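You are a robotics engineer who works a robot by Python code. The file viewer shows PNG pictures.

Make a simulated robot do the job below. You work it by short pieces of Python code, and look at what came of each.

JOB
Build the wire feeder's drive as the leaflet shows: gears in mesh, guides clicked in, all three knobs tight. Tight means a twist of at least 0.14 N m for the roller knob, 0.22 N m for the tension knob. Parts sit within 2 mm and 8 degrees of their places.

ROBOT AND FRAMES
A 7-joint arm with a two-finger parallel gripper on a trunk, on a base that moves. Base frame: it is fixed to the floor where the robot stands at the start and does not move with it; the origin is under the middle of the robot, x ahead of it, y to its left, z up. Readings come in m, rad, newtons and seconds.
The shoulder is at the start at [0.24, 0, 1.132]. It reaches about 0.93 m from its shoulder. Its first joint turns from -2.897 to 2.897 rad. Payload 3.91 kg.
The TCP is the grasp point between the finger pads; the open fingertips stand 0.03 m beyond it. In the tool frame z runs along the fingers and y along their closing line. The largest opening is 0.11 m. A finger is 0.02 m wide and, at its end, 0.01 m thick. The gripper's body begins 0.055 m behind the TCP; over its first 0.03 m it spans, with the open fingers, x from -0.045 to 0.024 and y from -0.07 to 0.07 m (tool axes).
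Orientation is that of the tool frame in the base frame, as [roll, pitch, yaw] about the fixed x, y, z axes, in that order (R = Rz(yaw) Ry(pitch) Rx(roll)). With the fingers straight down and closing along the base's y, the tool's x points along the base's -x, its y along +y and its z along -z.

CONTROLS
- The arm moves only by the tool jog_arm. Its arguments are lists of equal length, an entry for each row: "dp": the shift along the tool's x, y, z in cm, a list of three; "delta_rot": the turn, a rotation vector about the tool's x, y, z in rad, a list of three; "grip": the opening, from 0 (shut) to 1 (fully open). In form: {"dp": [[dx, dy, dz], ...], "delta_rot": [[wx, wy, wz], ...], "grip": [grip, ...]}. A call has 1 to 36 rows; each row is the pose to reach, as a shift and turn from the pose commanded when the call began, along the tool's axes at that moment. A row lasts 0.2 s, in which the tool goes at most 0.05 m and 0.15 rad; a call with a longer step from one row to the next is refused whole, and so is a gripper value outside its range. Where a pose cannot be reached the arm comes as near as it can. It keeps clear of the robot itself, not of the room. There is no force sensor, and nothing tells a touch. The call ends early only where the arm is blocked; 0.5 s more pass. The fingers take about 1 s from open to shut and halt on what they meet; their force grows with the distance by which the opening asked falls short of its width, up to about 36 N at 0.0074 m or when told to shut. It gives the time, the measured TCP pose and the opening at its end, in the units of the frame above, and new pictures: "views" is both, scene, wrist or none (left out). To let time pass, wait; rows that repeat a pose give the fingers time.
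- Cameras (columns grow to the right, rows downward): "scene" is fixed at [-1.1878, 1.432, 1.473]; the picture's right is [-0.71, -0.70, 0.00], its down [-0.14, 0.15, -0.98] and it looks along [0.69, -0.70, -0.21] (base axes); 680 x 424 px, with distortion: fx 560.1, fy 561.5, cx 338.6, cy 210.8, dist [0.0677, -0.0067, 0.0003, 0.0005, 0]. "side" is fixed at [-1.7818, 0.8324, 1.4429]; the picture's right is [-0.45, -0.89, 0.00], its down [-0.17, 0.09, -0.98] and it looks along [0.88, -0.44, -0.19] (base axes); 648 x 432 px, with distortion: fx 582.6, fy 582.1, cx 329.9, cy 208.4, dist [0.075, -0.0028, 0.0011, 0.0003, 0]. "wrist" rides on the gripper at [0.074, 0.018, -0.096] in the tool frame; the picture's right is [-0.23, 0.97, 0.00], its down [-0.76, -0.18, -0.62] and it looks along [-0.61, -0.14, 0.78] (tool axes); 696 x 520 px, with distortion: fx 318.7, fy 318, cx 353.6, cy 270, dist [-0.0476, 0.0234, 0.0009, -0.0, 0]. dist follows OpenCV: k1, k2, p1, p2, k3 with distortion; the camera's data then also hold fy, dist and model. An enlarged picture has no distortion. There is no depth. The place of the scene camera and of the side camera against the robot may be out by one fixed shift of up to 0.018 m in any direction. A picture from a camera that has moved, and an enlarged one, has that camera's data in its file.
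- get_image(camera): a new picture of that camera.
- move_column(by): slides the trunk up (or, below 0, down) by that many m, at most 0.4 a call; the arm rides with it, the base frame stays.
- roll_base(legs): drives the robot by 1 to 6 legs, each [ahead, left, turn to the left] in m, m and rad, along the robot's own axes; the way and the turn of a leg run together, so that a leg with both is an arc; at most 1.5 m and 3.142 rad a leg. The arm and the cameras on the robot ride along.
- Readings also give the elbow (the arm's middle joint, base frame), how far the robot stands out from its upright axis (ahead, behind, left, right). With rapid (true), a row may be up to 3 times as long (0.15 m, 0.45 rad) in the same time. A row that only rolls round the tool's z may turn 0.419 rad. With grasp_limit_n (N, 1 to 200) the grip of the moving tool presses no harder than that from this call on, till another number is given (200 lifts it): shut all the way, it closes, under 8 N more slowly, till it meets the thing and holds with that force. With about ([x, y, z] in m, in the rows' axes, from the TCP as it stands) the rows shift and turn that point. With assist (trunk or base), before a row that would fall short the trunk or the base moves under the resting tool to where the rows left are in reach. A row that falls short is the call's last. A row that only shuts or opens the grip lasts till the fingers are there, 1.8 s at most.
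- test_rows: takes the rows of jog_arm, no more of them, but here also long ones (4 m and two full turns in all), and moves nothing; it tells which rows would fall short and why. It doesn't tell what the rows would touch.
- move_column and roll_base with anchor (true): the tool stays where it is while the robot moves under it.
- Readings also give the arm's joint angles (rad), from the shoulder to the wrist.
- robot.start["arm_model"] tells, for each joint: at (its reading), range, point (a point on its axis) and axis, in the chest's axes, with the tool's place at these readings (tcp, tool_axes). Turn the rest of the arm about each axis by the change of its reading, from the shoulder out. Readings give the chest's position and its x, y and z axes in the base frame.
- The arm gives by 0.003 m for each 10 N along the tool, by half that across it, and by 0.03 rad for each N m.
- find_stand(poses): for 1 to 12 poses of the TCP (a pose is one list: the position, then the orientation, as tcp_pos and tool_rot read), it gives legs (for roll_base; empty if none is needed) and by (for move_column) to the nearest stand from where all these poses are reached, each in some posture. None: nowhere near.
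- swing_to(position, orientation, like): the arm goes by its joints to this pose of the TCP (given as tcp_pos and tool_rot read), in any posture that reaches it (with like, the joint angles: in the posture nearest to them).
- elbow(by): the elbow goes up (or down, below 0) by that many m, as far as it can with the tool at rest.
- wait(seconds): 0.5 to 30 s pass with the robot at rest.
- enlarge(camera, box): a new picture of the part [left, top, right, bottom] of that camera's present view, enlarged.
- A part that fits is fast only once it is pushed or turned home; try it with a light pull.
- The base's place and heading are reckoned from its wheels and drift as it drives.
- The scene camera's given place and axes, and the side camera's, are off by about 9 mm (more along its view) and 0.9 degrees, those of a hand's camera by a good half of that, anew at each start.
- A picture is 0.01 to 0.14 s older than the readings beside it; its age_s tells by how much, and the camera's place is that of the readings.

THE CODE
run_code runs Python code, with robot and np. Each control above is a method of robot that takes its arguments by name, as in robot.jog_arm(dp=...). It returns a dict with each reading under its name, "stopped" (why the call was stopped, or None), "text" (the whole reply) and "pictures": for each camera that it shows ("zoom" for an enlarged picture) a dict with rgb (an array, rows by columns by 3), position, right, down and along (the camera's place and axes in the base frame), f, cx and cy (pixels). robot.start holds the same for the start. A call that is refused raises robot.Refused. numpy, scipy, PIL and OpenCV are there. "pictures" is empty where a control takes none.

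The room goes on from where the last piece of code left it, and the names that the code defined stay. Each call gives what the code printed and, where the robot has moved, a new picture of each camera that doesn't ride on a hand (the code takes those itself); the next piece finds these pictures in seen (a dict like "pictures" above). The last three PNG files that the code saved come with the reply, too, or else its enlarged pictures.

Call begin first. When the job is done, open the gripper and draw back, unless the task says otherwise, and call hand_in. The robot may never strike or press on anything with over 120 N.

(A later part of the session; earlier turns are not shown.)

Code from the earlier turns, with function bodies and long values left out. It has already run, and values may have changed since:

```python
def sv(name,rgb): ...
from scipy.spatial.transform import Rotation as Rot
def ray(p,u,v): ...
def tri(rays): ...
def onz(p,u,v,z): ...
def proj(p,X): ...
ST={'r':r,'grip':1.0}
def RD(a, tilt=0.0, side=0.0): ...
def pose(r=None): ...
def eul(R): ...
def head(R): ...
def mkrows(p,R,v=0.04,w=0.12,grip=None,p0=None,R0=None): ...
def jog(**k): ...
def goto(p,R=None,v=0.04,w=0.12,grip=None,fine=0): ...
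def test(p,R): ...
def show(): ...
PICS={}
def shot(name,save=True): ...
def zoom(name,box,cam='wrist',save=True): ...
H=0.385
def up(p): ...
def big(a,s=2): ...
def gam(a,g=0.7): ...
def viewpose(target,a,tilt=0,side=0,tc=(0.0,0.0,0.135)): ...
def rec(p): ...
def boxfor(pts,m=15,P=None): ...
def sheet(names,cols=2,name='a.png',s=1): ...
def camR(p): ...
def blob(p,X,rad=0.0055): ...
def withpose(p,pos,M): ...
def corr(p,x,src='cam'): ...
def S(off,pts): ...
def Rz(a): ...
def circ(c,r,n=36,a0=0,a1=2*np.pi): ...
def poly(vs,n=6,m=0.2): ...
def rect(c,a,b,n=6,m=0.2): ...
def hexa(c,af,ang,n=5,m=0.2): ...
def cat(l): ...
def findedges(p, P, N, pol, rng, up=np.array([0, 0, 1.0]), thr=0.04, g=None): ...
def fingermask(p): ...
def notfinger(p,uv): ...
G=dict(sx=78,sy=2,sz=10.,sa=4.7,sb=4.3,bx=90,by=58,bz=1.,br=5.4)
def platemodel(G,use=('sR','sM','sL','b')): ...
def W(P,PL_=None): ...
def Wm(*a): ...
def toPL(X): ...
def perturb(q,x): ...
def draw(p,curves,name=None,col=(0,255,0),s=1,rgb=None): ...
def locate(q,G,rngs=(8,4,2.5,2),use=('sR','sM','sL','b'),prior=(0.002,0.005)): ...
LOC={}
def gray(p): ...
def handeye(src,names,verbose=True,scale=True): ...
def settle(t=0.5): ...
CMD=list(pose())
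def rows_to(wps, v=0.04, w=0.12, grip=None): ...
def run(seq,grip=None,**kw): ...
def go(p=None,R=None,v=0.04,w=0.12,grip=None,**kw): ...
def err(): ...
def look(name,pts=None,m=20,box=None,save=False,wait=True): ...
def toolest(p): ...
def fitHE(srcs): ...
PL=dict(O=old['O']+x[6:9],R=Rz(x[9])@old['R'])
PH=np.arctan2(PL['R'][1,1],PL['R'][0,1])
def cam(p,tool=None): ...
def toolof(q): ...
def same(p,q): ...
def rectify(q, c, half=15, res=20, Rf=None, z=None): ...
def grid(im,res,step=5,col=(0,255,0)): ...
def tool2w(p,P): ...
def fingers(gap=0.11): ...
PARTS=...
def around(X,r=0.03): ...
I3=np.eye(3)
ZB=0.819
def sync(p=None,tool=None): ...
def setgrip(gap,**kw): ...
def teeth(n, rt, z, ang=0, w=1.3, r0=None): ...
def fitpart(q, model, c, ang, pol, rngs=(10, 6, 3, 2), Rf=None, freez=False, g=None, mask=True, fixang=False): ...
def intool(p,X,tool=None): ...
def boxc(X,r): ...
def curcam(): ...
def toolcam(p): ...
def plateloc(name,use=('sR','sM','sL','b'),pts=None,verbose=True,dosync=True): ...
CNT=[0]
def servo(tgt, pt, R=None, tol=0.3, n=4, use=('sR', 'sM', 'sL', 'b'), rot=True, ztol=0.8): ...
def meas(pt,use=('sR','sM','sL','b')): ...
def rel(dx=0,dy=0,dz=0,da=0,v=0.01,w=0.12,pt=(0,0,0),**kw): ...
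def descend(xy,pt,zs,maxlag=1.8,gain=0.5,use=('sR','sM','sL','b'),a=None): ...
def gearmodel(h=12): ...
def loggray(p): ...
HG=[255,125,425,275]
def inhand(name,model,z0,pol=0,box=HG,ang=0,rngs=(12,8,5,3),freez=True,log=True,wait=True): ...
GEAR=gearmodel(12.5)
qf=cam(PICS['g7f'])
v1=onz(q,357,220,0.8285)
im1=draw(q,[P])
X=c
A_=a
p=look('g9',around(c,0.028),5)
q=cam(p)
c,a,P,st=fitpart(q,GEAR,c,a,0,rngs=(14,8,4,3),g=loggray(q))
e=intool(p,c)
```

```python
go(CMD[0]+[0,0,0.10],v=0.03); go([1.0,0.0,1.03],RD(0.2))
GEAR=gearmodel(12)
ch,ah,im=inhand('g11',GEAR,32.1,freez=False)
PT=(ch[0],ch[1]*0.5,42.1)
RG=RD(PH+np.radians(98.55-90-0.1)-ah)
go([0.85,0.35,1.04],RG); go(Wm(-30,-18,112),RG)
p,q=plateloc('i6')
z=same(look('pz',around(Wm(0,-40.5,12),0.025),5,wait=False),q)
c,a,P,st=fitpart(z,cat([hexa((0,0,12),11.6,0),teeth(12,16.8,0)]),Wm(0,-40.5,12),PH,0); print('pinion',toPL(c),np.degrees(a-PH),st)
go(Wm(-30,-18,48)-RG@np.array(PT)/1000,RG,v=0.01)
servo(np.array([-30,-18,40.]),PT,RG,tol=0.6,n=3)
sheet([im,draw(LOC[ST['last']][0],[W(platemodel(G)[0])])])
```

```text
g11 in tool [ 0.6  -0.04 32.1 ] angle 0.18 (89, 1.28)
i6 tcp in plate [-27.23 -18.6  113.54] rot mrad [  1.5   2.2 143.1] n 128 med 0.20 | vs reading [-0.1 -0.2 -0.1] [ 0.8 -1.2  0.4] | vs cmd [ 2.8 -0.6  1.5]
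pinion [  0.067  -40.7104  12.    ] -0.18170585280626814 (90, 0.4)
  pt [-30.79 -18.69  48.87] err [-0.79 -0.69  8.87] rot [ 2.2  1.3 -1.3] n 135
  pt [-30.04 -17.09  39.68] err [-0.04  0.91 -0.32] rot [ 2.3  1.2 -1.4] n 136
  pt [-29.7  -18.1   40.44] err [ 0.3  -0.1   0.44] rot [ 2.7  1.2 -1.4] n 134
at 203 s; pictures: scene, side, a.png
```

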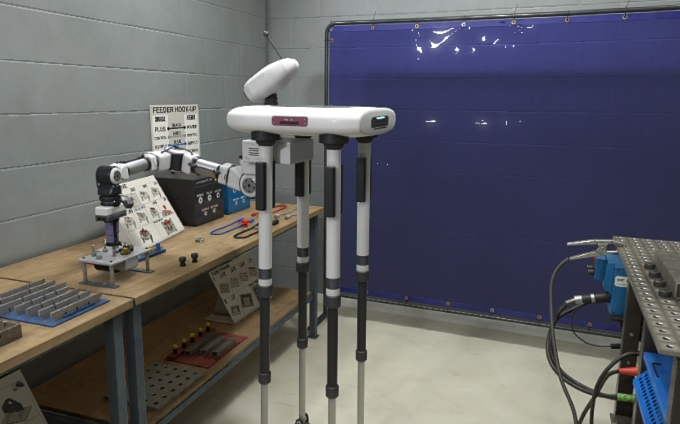

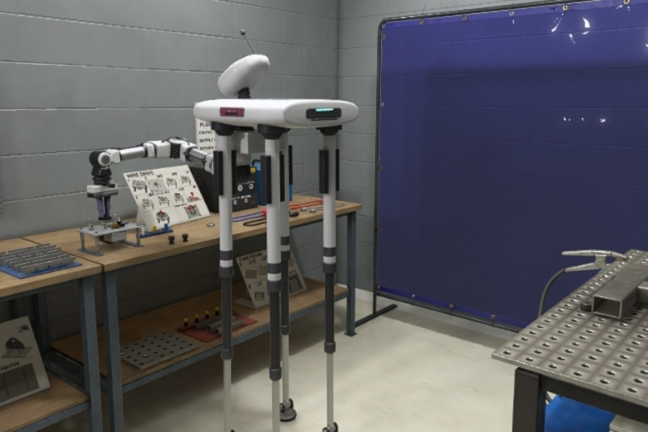

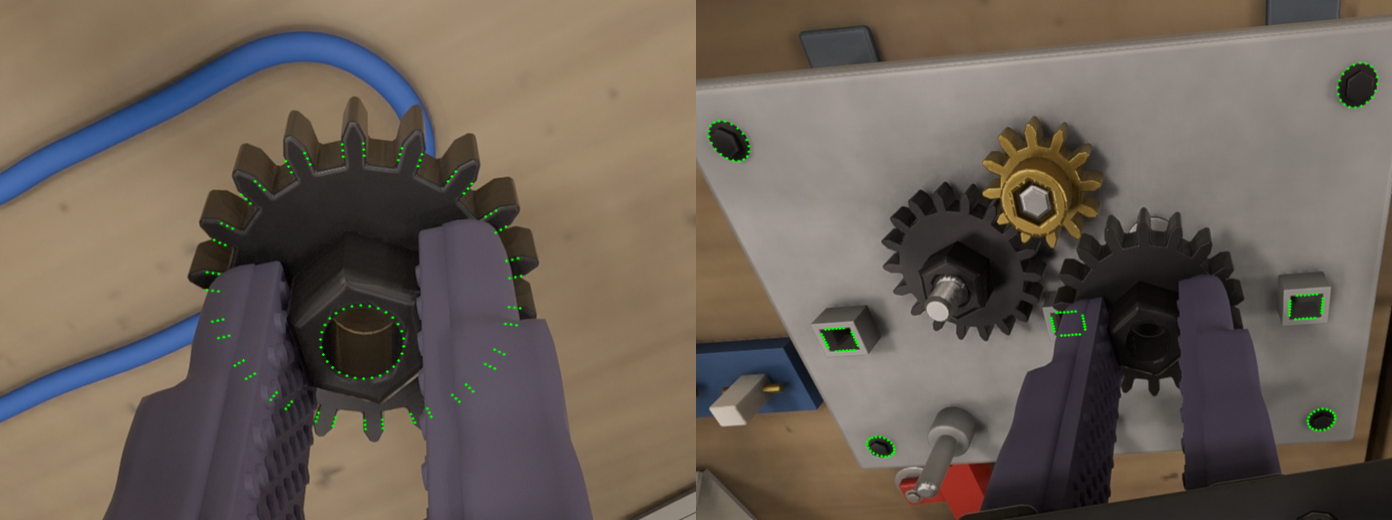

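```python
res_=descend((-30,-18),PT,[34,27,22,18,13.5,10,6,2.5,0.5,-1.5],maxlag=2.2)
z=look('hb',box=[240,115,420,255],wait=False)
sv('a.png',gam(z['rgb']))
```

```text
pt [-30.72 -18.41  34.42] lag [-0.87 -0.36  0.42] rot [-0.7  0.2  0.2] n 136 rd [-0.  -0.5 -0.3] gap 0.0176
  pt [-29.98 -17.92  26.92] lag [-0.49 -0.07 -0.08] rot [ 0.3 -0.5 -0.1] n 135 rd [0.1 0.1 0.3] gap 0.0176
  pt [-30.13 -17.59  22.06] lag [-0.64  0.3   0.06] rot [-0.2  0.1  0.1] n 136 rd [ 0.3 -0.2 -0.4] gap 0.0176
  pt [-30.13 -17.88  17.65] lag [-0.7   0.22 -0.35] rot [1.3 0.4 0.2] n 133 rd [ 0.7  0.2 -0.7] gap 0.0176
  pt [-30.12 -17.75  13.42] lag [-0.75  0.41 -0.08] rot [1.5 0.4 0.3] n 122 rd [-0.1 -0.1 -0.1] gap 0.0176
  pt [-30.23 -17.61  10.1 ] lag [-0.92  0.67  0.1 ] rot [1.2 1.  0.3] n 117 rd [ 0.3  0.4 -0. ] gap 0.0176
  pt [-29.93 -17.86   6.2 ] lag [-0.74  0.61  0.2 ] rot [4.2 1.6 0.1] n 107 rd [ 0.4 -0.   0. ] gap 0.0176
  pt [-29.88 -17.85   2.37] lag [-0.66  0.7  -0.13] rot [1.7 1.9 0.3] n 107 rd [0.2 0.4 0.3] gap 0.0176
  pt [-29.94 -17.82   1.94] lag [-0.66  0.8   1.44] rot [ 4.2  2.  -0.3] n 105 rd [0.2 0.5 0.4] gap 0.0176
  pt [-29.97 -17.83   1.99] lag [-0.66  0.89  3.49] rot [ 2.7  2.6 -0.2] n 105 rd [0.2 0.5 0.4] gap 0.0176
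  contact
at 216 s; pictures: scene, side, a.png
```

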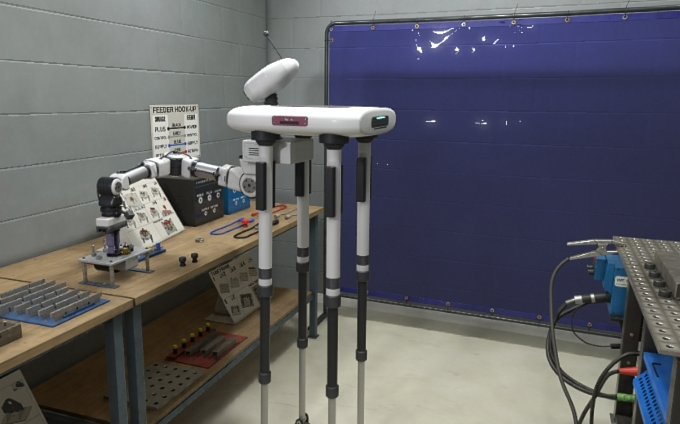

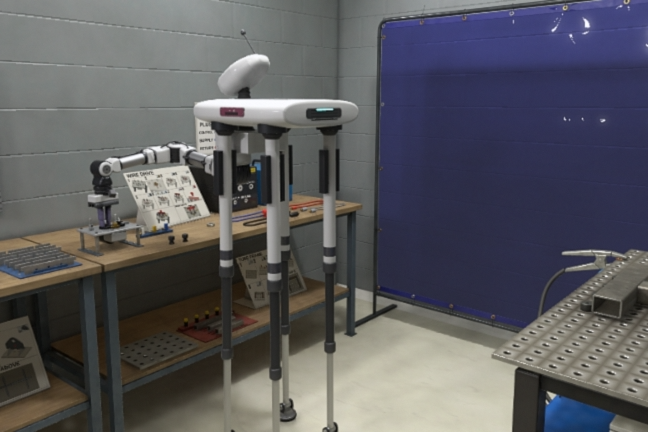

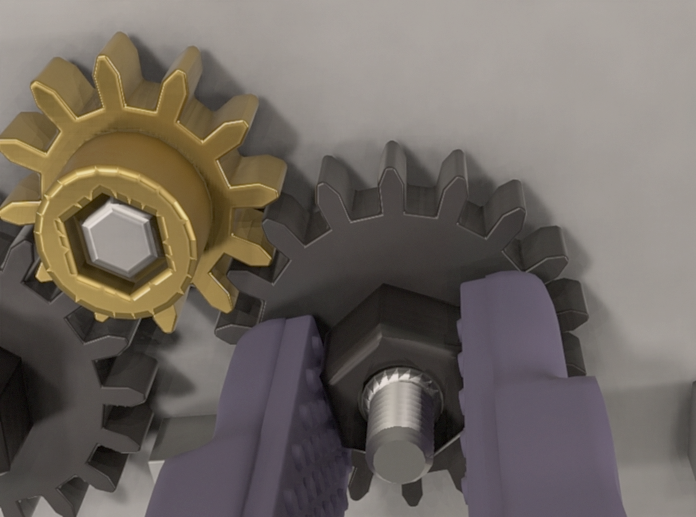

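```python
rel(dz=3); setgrip(0.028); rel(dz=30); go(Wm(0,-18,115),RD(PH),v=0.03,grip=0.62)
p,q=plateloc('i7')
z=same(look('pz',around(Wm(0,-22,12),0.055),5,wait=False),q)
GA={};Ps=[]
for k,x,a0 in (('R',30,-8.3),('L',-30,8.5)):
    c,a,P,st=fitpart(z,teeth(18,24.6,0,np.radians(10),1.35),Wm(x,-18,12),PH+np.radians(a0),0,g=loggray(z),rngs=(6,4,2)); print(k,toPL(c),np.degrees(a-PH),st); GA[k]=a; Ps.append(P)
sv('a.png',draw(z,Ps,rgb=gam(z['rgb'])))
X=PARTS['roller1'].copy(); X[2]=0.830
go(CMD[0]+[0,0,0.02]); go([0.87,0.3,1.03],RD(H))
go(*viewpose(X,H,0,0,(0,0,0.12))); look('r1',around(X,0.03),5)
go(*viewpose(X,H,0.55,0,(0,0,0.11))); look('r2',around(X,0.03),5); show()
sheet(['r1','r2'],name='b.png')
```

```text
i7 tcp in plate [  0.32 -18.48 115.12] rot mrad [-3.2  0.   9. ] n 114 med 0.18 | vs reading [-0.8  0.5 -0.1] [ 3.4 -0.4  0.4] | vs cmd [ 0.3 -0.5  0.1]
R [ 29.8214 -17.8797  12.    ] -8.283860576915082 (102, 0.38)
L [-29.9366 -17.986   12.    ] 7.934520931729643 (96, 0.56)
t 228.0 tcp [0.9182 0.1003 0.9253] head 0.3766 z [ 0.4886  0.1904 -0.8515] gap 0.0677 q [1.876, 1.461, -1.674, 2.531, 1.061, -1.182, 0.74] elbow [0.6085, -0.2334, 1.0938] trunk [-0.652, 0.031]
at 228 s; pictures: scene, side, a.png, b.png
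```

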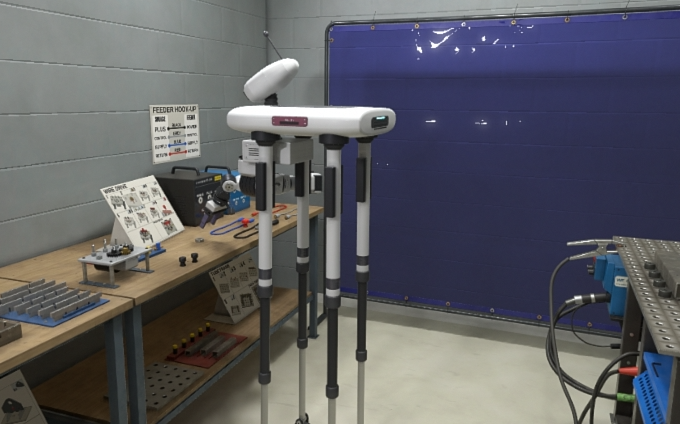

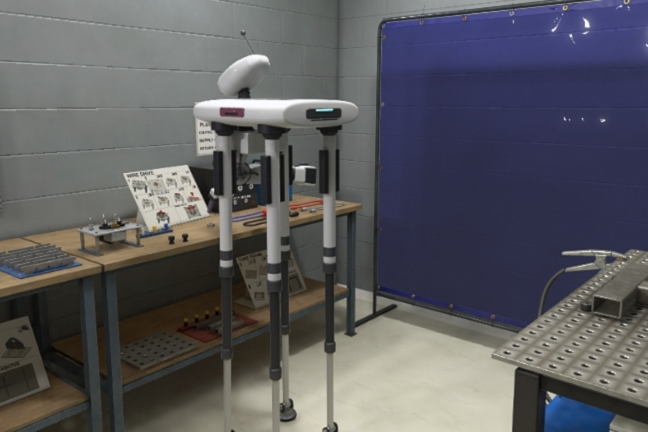

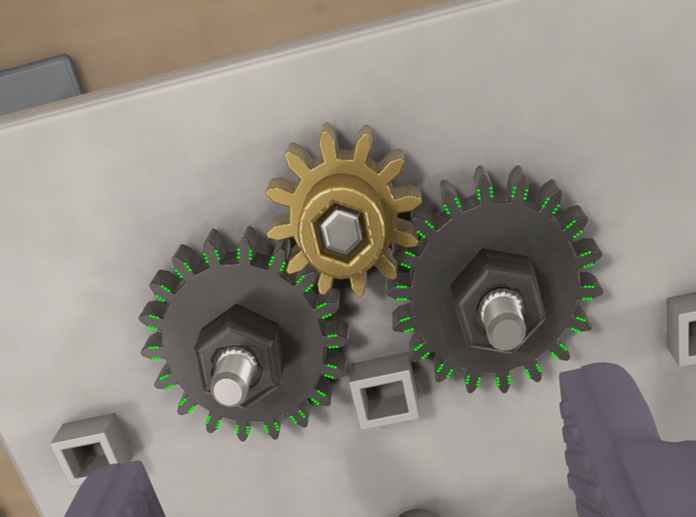

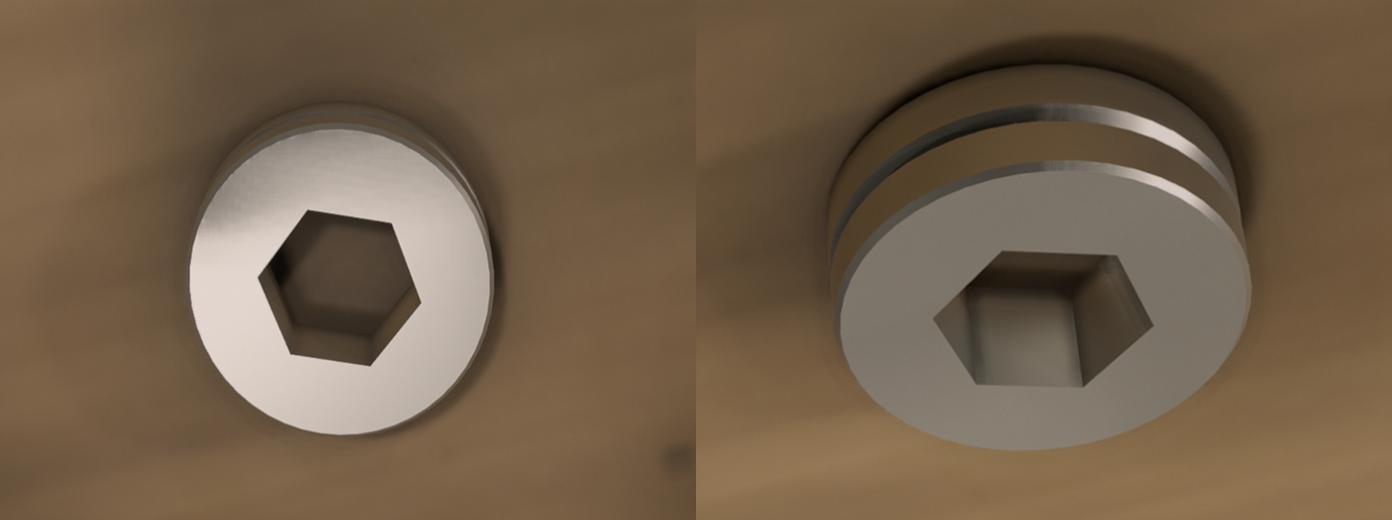

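```python
q1=cam(PICS['r1']);q2=cam(PICS['r2'])
a=[(308,210),(391,223),(421,302),(371,366),(290,353),(258,277)];b=[(1002,251),(1117,256),(1153,325),(1083,386),(977,384),(933,319)]
HX=np.array([tri([ray(q1,*u),ray(q2,v[0]-696,v[1])])[0] for u,v in zip(a,b)]); X=HX.mean(0); print(HX,X,np.linalg.norm(HX-X,axis=1)*np.sqrt(3),np.degrees(np.arctan2(*(HX-X)[:,[1,0]].T)))
X=np.mean([onz(q1,*u,0.831) for u in a],0)
sv('a.png',np.hstack([grid(rectify(q,X,25,12,I3),12) for q in(q1,q2)]))
```

```text
[[0.9655 0.1142 0.8327]
 [0.9653 0.1248 0.8329]
 [0.9745 0.1301 0.8328]
 [0.984  0.125  0.8326]
 [0.9838 0.1142 0.8329]
 [0.9746 0.1089 0.8329]] [0.9746 0.1195 0.8328] [0.0184 0.0185 0.0184 0.0188 0.0184 0.0184] [-149.6682  150.5891   90.4548   30.2735  -30.1182  -89.9276]
at 228 s; pictures: a.png
```

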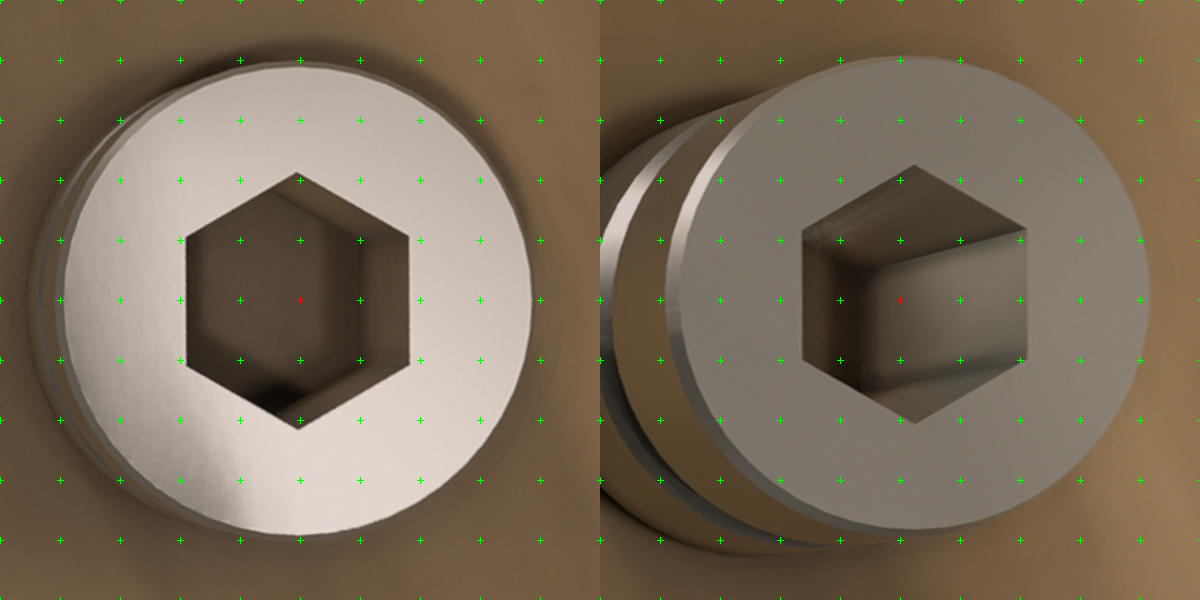

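```python
ROL=hexa((0,0,0),18.6,0,8,0.12)
def pickround(X,A_,model,pol,zg,gap,nm,r=0.025,hover=0.024,log=True,force=30,tol=0.8,rngs=(14,8,4,3)):
    # X: model origin (world); zg: TCP height above it when gripping
    go(X+[0,0,zg+0.05],RD(A_),grip=gap/0.11,v=0.03); go(X+[0,0,zg+hover],v=0.012)
    ims=[]
    for k in range(3):
        p=look(nm+str(k),around(X,r),5); q=cam(p); sync(p)
        c,a,P,st=fitpart(q,model,X,A_,pol,rngs=rngs,g=loggray(q) if log else None); e=intool(p,c); print(nm,k,c,np.degrees(a).round(2),st,e.round(2))
        ims.append(draw(q,[P],rgb=gam(q['rgb'])))
        if st[0]<0.4*len(P) or st[1]>2 or np.linalg.norm(c-X)>0.004: print('bad fit'); return False,ims,c,a
        X,A_=c,a
        if k==2 or (k==1 and np.linalg.norm(e[:2])<tol and abs(e[2]-zg*1000)<1): break
        go(c+[0,0,zg],RD(a),v=0.008)
    setgrip(0,grasp_limit_n=force); settle(); show()
    return True,ims,c,a
sync(PICS['r2'])
ok,ims,c,a=pickround(np.array([0.9742,0.1195,0.8313]),np.radians(30.3),ROL,1,0.020,0.058,'r3')
if ok:
    zt=(toolest(PICS[[k for k in PICS if k.startswith('r3')][-1]])[0][2]-0.8313)*1000; print(zt)
    go(CMD[0]+[0,0,0.02],v=0.008); go(CMD[0]+[0,0,0.10])
    ch,ah,im=inhand('r4',ROL,zt,1,freez=False); ims.append(im)
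sheet(ims)
```

```text
r3 0 [0.9742 0.1199 0.8313] 30.29 (48, 0.21) [-0.17 -0.01 43.48]
r3 1 [0.9744 0.1202 0.8313] 30.28 (48, 0.15) [ 0.71 -0.06 19.84]
t 234.3 tcp [0.9751 0.1205 0.8511] head 0.5256 z [-0.0071  0.0023 -1.    ] gap 0.0388 q [1.405, 1.494, -1.765, 2.019, 1.422, -1.433, 0.497] elbow [0.7617, -0.166, 1.1121] trunk [-0.662, 0.021]
19.83536083554116
r4 in tool [ 0.68  0.11 19.84] angle 0.04 (21, 0.11)
at 237 s; pictures: scene, side, a.png
```

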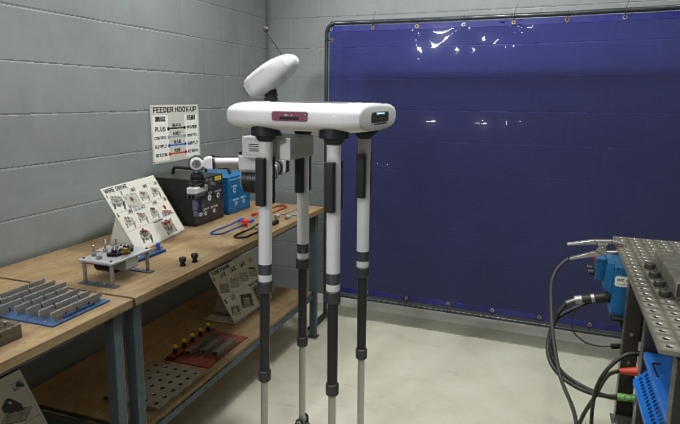

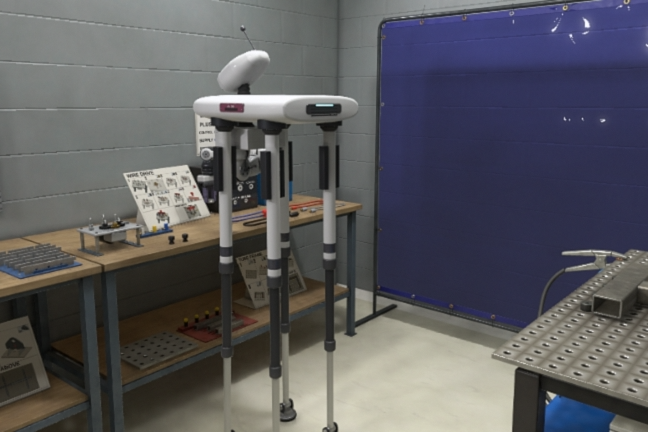

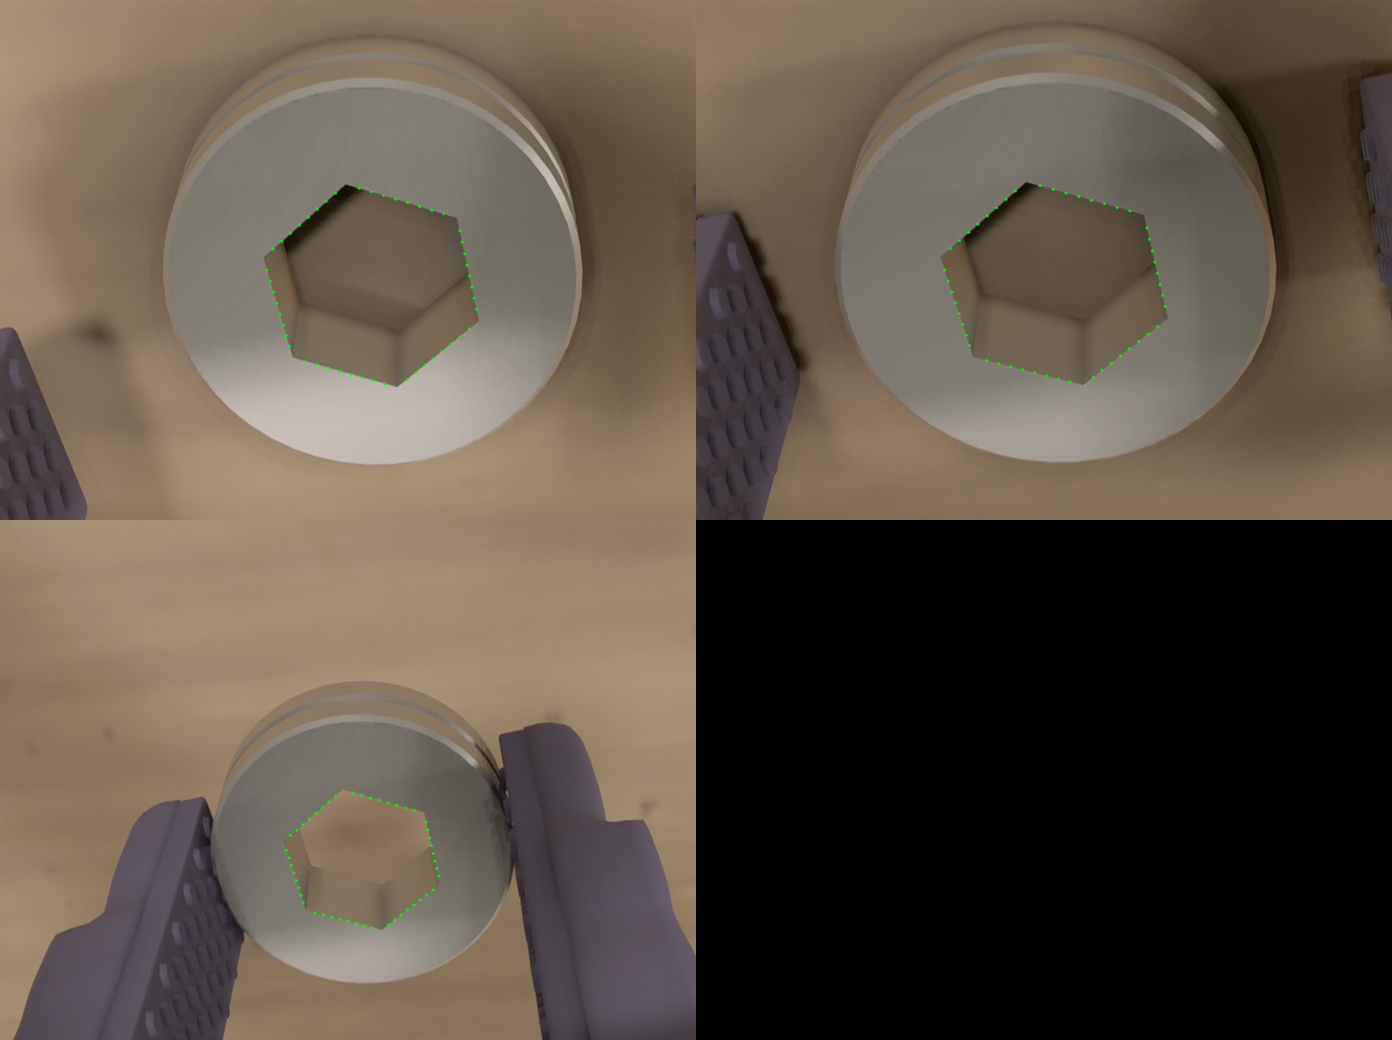

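```python
PT=(0.5,0.05,32.1)
RG=RD(GA['R']-ah)
go([0.85,0.35,1.03],RG); go(Wm(30,-18,100),RG)
p,q=plateloc('i8')
go(Wm(30,-18,42)-RG@np.array(PT)/1000,RG,v=0.01); meas(PT)
sync(tool=PICS[ST['last']]['tool']); ST['fresh']=ST['r']['time']
servo(np.array([30,-18,27.]),PT,RG,tol=0.45,n=4)
z=look('hb',box=HG,wait=False)
sheet([draw(LOC[ST['last']][0],[W(platemodel(G)[0])]),gam(z['rgb'])])
```

```text
i8 tcp in plate [ 29.65 -20.33  98.81] rot mrad [   3.3   -5.2 -142.6] n 108 med 0.20 | vs reading [-0.2  0.5 -0.3] [ 0.1  1.4 -0. ] | vs cmd [-0.4 -2.3 -1.2]
  pt [ 31.48 -18.04  41.79] lag [ 1.48 -0.04 -0.21] rot [-0.5  3.2  2.4] n 101 rd [-0.2  0.3  0.3] gap 0.0388
  pt [ 31.48 -18.04  41.79] err [ 1.48 -0.04 14.79] rot [-0.5  3.2  2.4] n 101
  pt [ 29.63 -18.65  27.45] err [-0.37 -0.65  0.45] rot [0.7 3.1 2.7] n 91
  pt [ 30.19 -17.35  27.16] err [0.19 0.65 0.16] rot [0.9 2.8 2.3] n 93
  pt [ 29.55 -18.59  27.96] err [-0.45 -0.59  0.96] rot [0.2 2.1 2.3] n 92
  pt [ 29.6  -18.56  26.57] err [-0.4  -0.56 -0.43] rot [0.6 3.1 2.5] n 89
at 247 s; pictures: scene, side, a.png
```

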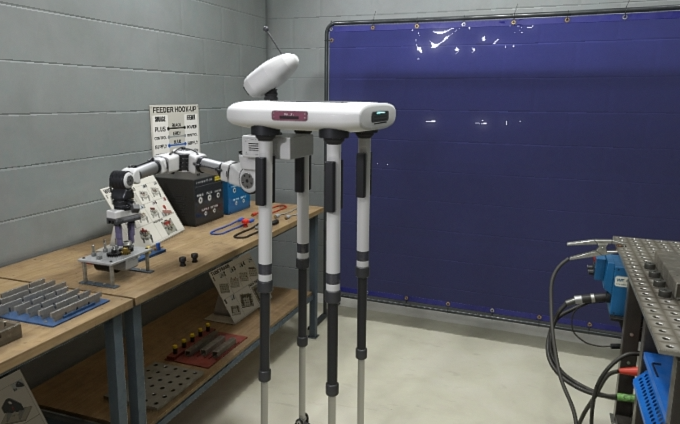

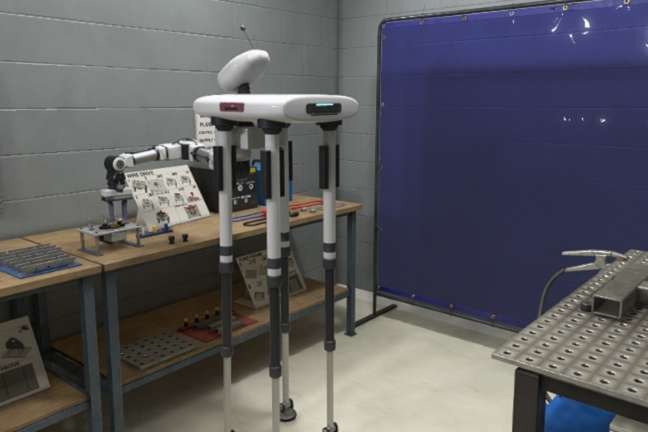

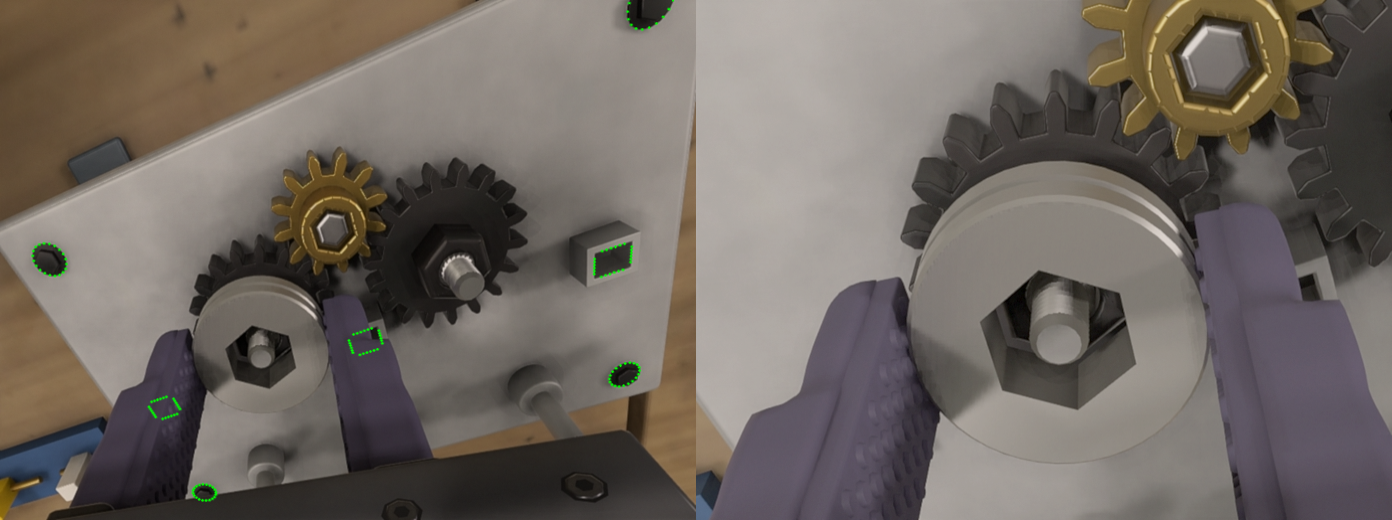

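```python
res_=descend((29.9,-17.9),PT,[24.5,22,19,15,12,10,8.5],maxlag=2.2)
z=look('hb',box=HG,wait=False)
sv('a.png',gam(z['rgb']))
```

```text
pt [ 30.21 -17.26  24.24] lag [ 0.46  0.97 -0.26] rot [ 0.5 -0.   0. ] n 86 rd [-0.4  0.1 -0.5] gap 0.0388
  pt [ 30.1  -17.39  21.46] lag [ 0.51  1.16 -0.54] rot [ 0.4 -1.  -0.2] n 82 rd [ 0.4 -0.4  0.1] gap 0.0388
  pt [ 30.49 -18.19  18.28] lag [ 1.    0.61 -0.72] rot [0.9 0.5 0.4] n 76 rd [ 0.1 -0.1  0.4] gap 0.0388
  pt [ 29.8  -18.17  14.02] lag [ 0.6   0.49 -0.98] rot [-0.4  2.7  0.8] n 72 rd [-0.6 -0.2  0.7] gap 0.0388
  pt [ 29.56 -18.06  12.15] lag [0.31 0.47 0.15] rot [-0.1  2.3  0.6] n 71 rd [ 0.5 -0.1  0.9] gap 0.0388
  pt [ 29.57 -18.06  12.08] lag [0.15 0.39 2.08] rot [-1.9  4.5  1.1] n 71 rd [0.4 0.4 0.5] gap 0.0388
  pt [ 29.55 -18.05  12.08] lag [-0.04  0.31  3.58] rot [-2.2  4.4  0.9] n 71 rd [0.4 0.4 0.5] gap 0.0388
  contact
at 254 s; pictures: scene, side, a.png
```

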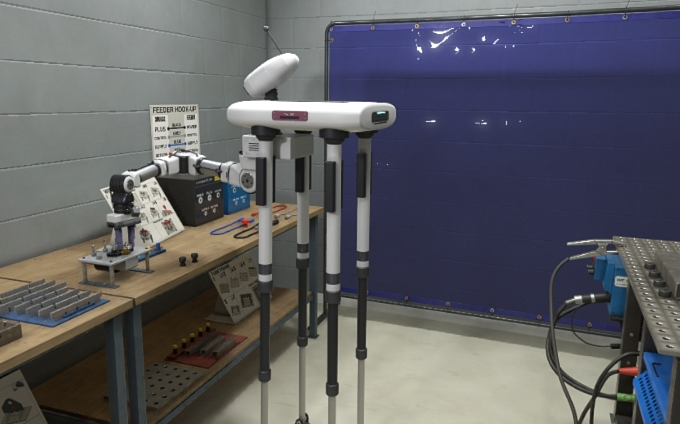

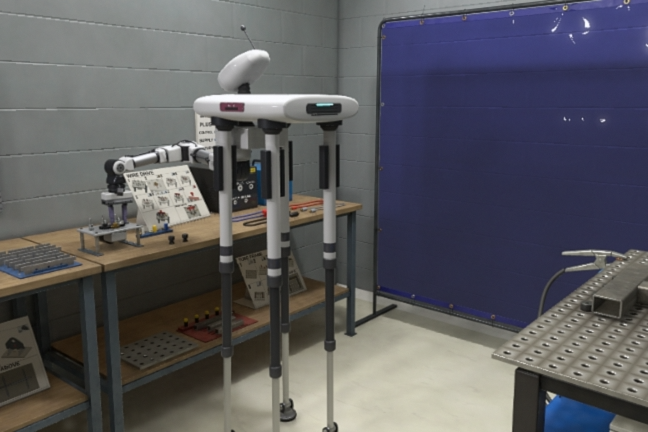

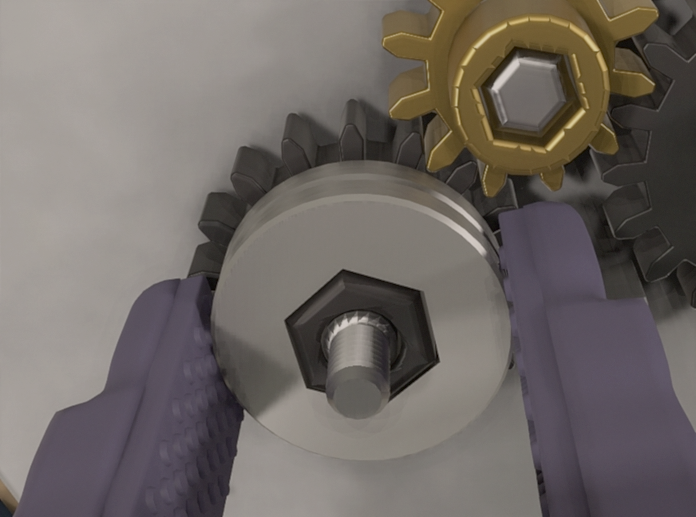

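```python
rel(dz=3); setgrip(0.047); rel(dz=30); rel(dz=60,v=0.03,grip=0.55)
X=PARTS['roller2'].copy(); X[2]=0.8313
go([0.88,0.3,1.05],RD(H)); go([0.98,-0.05,1.02]); go(*viewpose(X,H,0.0,0,(0,0,0.14)))
p=look('r5',around(X,0.06),5); shot('r5f',False); show(); q=cam(p); sync(p)
sheet([grid(gam(rectify(q,X,60,5,I3)),5,10),'r5f'])
```

```text
t 264.6 tcp [ 0.981  -0.2171  0.9688] head 0.3836 z [-0.      0.0028 -1.    ] gap 0.0609 q [1.84, 1.494, -1.461, 1.597, 1.497, -1.681, -0.244] elbow [0.6241, -0.2302, 1.1361] trunk [-0.675, 0.008]
at 265 s; pictures: scene, side, a.png
```

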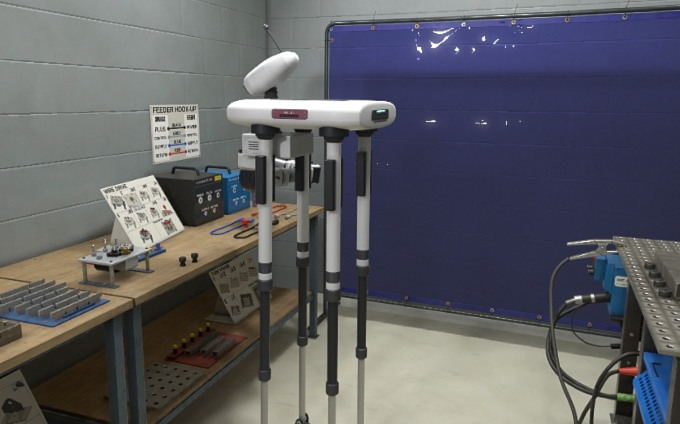

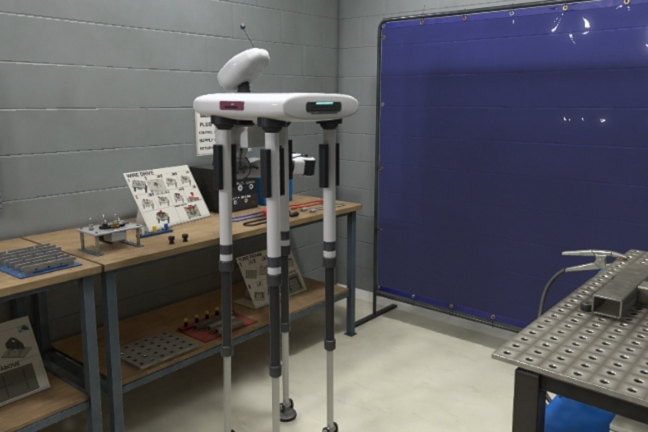

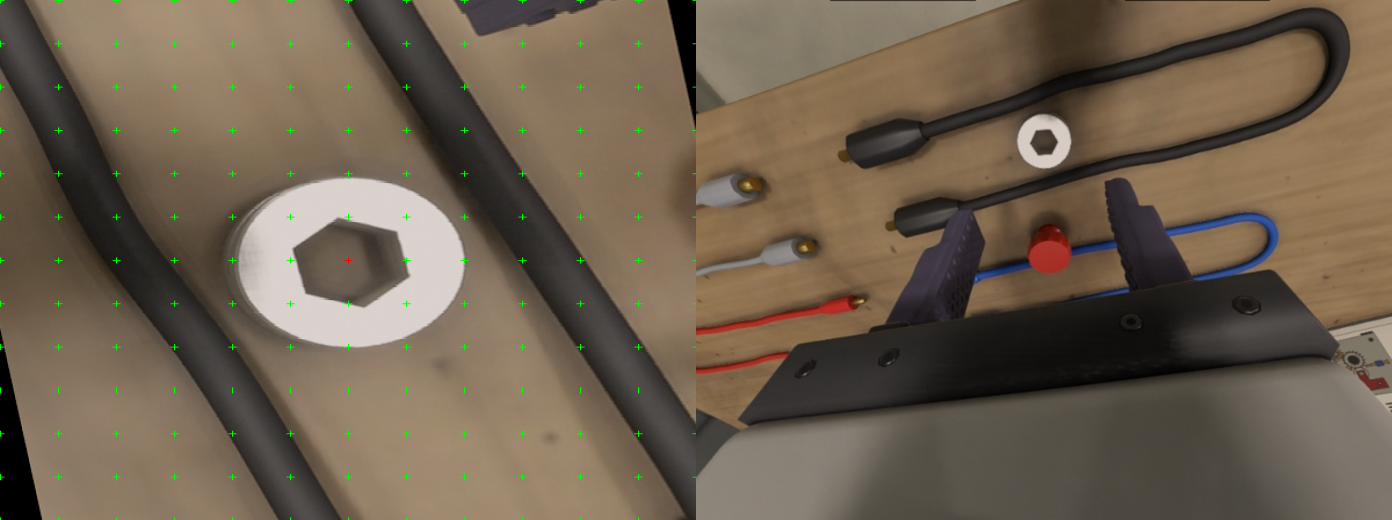

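```python
def pickround(X,A_,model,pol,zg,gap,nm,r=0.025,hover=0.024,log=True,force=30,tol=0.8,rngs=(14,8,4,3),off=0.,fixang=False,close=True):
    go(X+[0,0,zg+0.05],RD(A_+off),grip=gap/0.11,v=0.03); go(X+[0,0,zg+hover],v=0.012)
    ims=[]
    for k in range(4):
        p=look(nm+str(k),around(X,r),5); q=cam(p); sync(p); ST['lastpick']=p
        c,a,P,st=fitpart(q,model,X,A_,pol,rngs=rngs,g=loggray(q) if log else None,fixang=fixang); e=intool(p,c); print(nm,k,c,np.degrees(a).round(2),st,e.round(2))
        ims.append(draw(q,[P],rgb=gam(q['rgb'])))
        if st[0]<0.4*len(P) or st[1]>2 or np.linalg.norm(c-X)>0.004: print('bad fit'); return False,ims,c,a
        X,A_=c,a
        if k==3 or (k>=1 and np.linalg.norm(e[:2])<tol and abs(e[2]-zg*1000)<1.2): break
        if k==0: go(c+[0,0,zg],RD(a+off),v=0.008)
        else: go(CMD[0]+0.6*(c+[0,0,zg]-CMD[0]),v=0.008)
    if close: setgrip(0,grasp_limit_n=force); settle(); show()
    return True,ims,c,a
c,a,P,st=fitpart(q,ROL,X,np.radians(43.6),1,rngs=(6,4,2)); print(c,np.degrees(a),st)
ok,ims,c,a=pickround(c,a,ROL,1,0.020,0.054,'r6',off=np.radians(-7))
if ok:
    zt=(toolest(ST['lastpick'])[0][2]-0.8313)*1000; print(zt)
    go(CMD[0]+[0,0,0.02],v=0.008); go(CMD[0]+[0,0,0.12])
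    ch,ah,im=inhand('r7',ROL,zt,0,freez=False,ang=np.radians(7),rngs=(8,5,3)); ims.append(im)
sheet(ims[-4:])
```

```text
[ 0.9806 -0.2169  0.8313] 42.21244804760602 (48, 0.34)
r6 0 [ 0.9809 -0.2175  0.8313] 42.38 (48, 0.25) [-1.94 -0.55 44.64]
r6 1 [ 0.9801 -0.2177  0.8313] 42.46 (48, 0.2) [ 0.81 -0.21 19.89]
r6 2 [ 0.9796 -0.2173  0.8313] 42.33 (48, 0.38) [-0.07 -0.04 19.67]
t 271.7 tcp [ 0.98   -0.2157  0.8505] head 0.6146 z [-0.0023 -0.0072 -1.    ] gap 0.0389 q [1.845, 1.346, -1.607, 1.566, 1.339, -1.536, -0.494] elbow [0.6199, -0.2257, 1.0781] trunk [-0.675, 0.008]
19.66778953691073
r7 in tool [-0.03  0.11 19.67] angle 7.23 (35, 0.17)
at 274 s; pictures: scene, side, a.png
```

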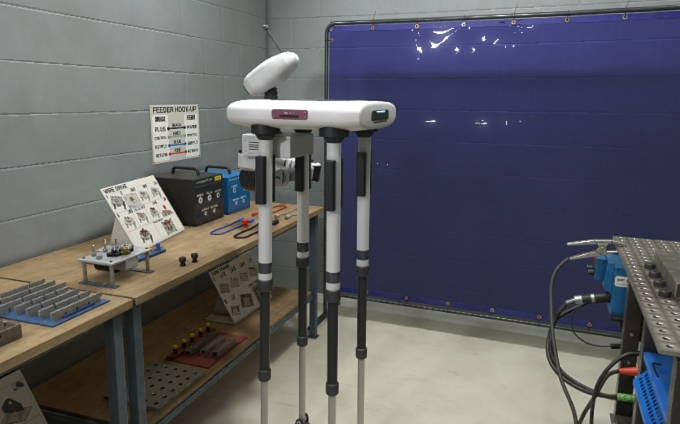

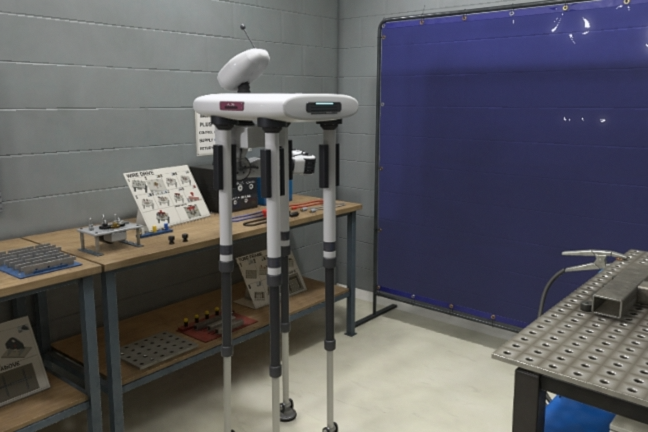

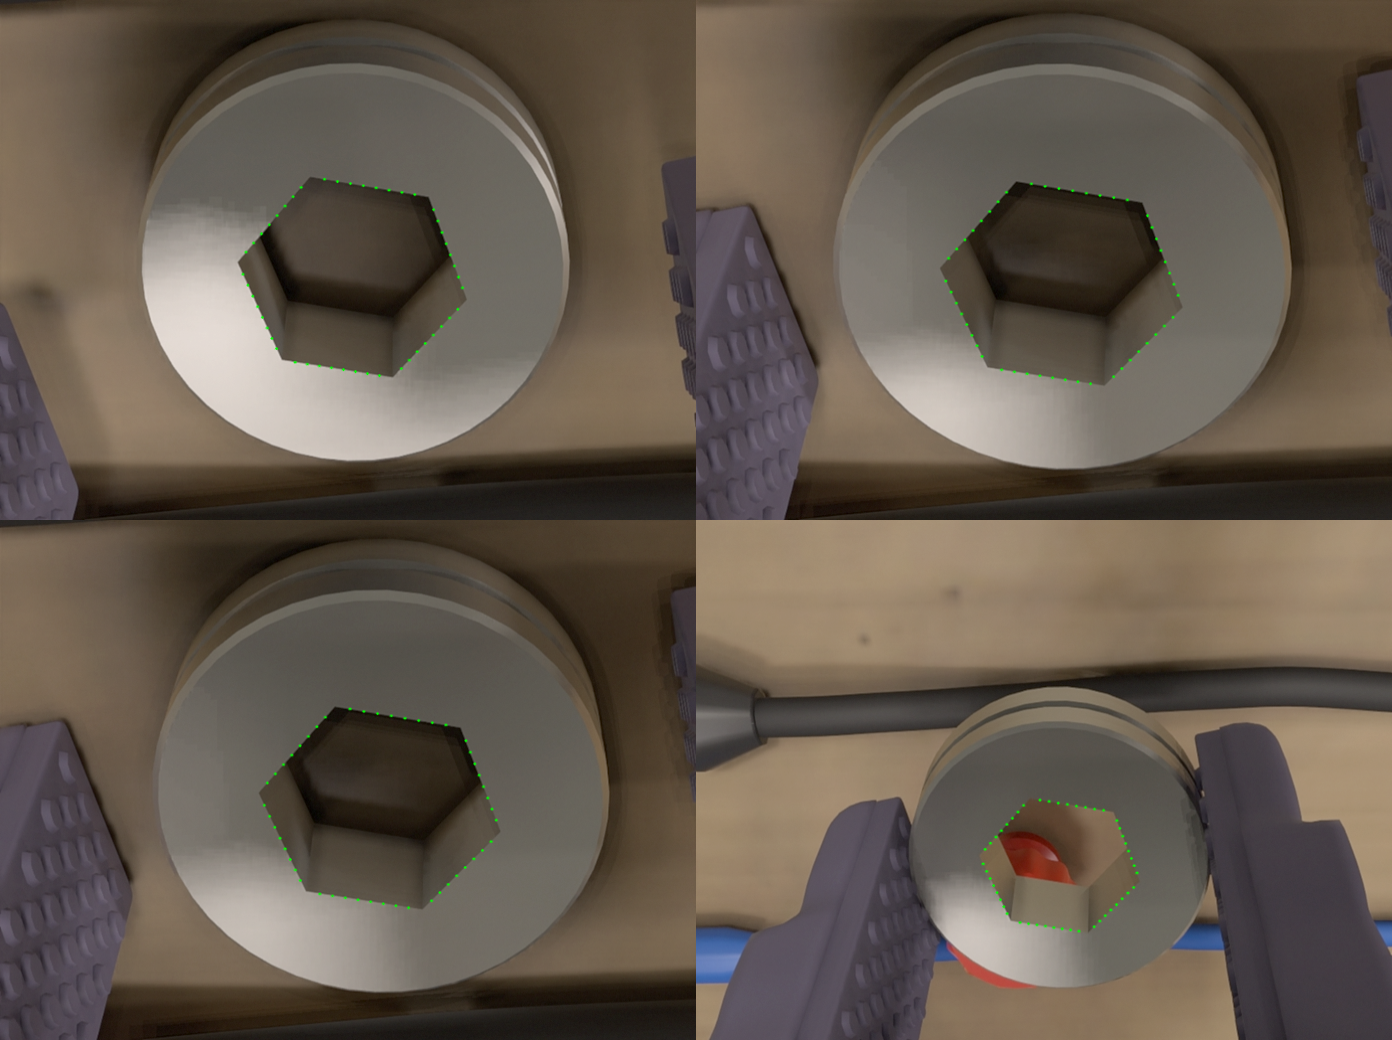

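```python
def servo(tgt,pt,R=None,tol=0.4,n=4,use=('sR','sM','sL','b'),rot=True,ztol=1.0):
    R=RD(PH) if R is None else R; pt=np.array(pt)/1000
    for i in range(n+1):
        if i>0 or ST.get('fresh')!=ST['r']['time']:
            CNT[0]+=1; p,q=plateloc('v%d'%CNT[0],use,verbose=False); ST['fresh']=ST['r']['time']; ST['last']='v%d'%CNT[0]
        t,Q=CMD
        e=toPL(t+Q@pt)-tgt; er=PL['R'].T@Rot.from_matrix(Q@R.T).as_rotvec()*1000
        print('  pt',toPL(t+Q@pt).round(2),'err',e.round(2),'rot',er.round(1),'n',LOC[ST['last']][1][2].sum())
        if (np.linalg.norm(e[:2])<tol and abs(e[2])<ztol and np.abs(er).max()<9) or i==n: break
        Rn=R if (rot and np.abs(er).max()>6) else Q
        g=1.0 if np.linalg.norm(e[:2])>2 else 0.55
        r=go(Wm(*(tgt+e*np.array([1-g,1-g,0])))-Rn@pt,Rn,v=0.008)
        if r['stopped']: break
    return e
PT=(-0.2,0.05,31.9)
RG=RD(GA['L']-ah)
go([0.98,-0.05,1.02]); go([0.85,0.35,1.04],RG); go(Wm(-30,-5,120),RG)
p,q=plateloc('i9')
z=same(look('pz',around(Wm(-30,-18,12),0.03),5,wait=False),q)
c,a,P,st=fitpart(z,teeth(18,24.6,0,np.radians(10),1.35),Wm(-30,-18,12),GA['L'],0,g=loggray(z),rngs=(6,4,2)); print(toPL(c),np.degrees(a-PH),st)
im=draw(z,[P],rgb=gam(z['rgb']))
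go(Wm(-30,-18,42)-RG@np.array(PT)/1000,RG,v=0.012)
servo(np.array([-30,-18,27.]),PT,RG,tol=0.5,n=3)
z=look('hb',box=HG,wait=False)
sheet([im,gam(z['rgb'])])
```

```text
i9 tcp in plate [-31.51 -10.32 122.06] rot mrad [ 1.7  1.1 16.5] n 144 med 0.20 | vs reading [1.4 0.6 0.1] [ 1.3 -1.   0.6] | vs cmd [-1.5 -5.3  2.1]
[-29.8741 -18.0228  12.    ] 7.958334295348096 (85, 0.71)
  pt [-28.46 -15.67  43.14] err [ 1.54  2.33 16.14] rot [1.5 1.5 0.4] n 128
  pt [-30.17 -18.5   26.86] err [-0.17 -0.5  -0.14] rot [ 4.1  0.2 -4.6] n 116
  pt [-30.18 -18.41  26.89] err [-0.18 -0.41 -0.11] rot [ 4.  -0.1 -4.8] n 119
at 285 s; pictures: scene, side, a.png
```

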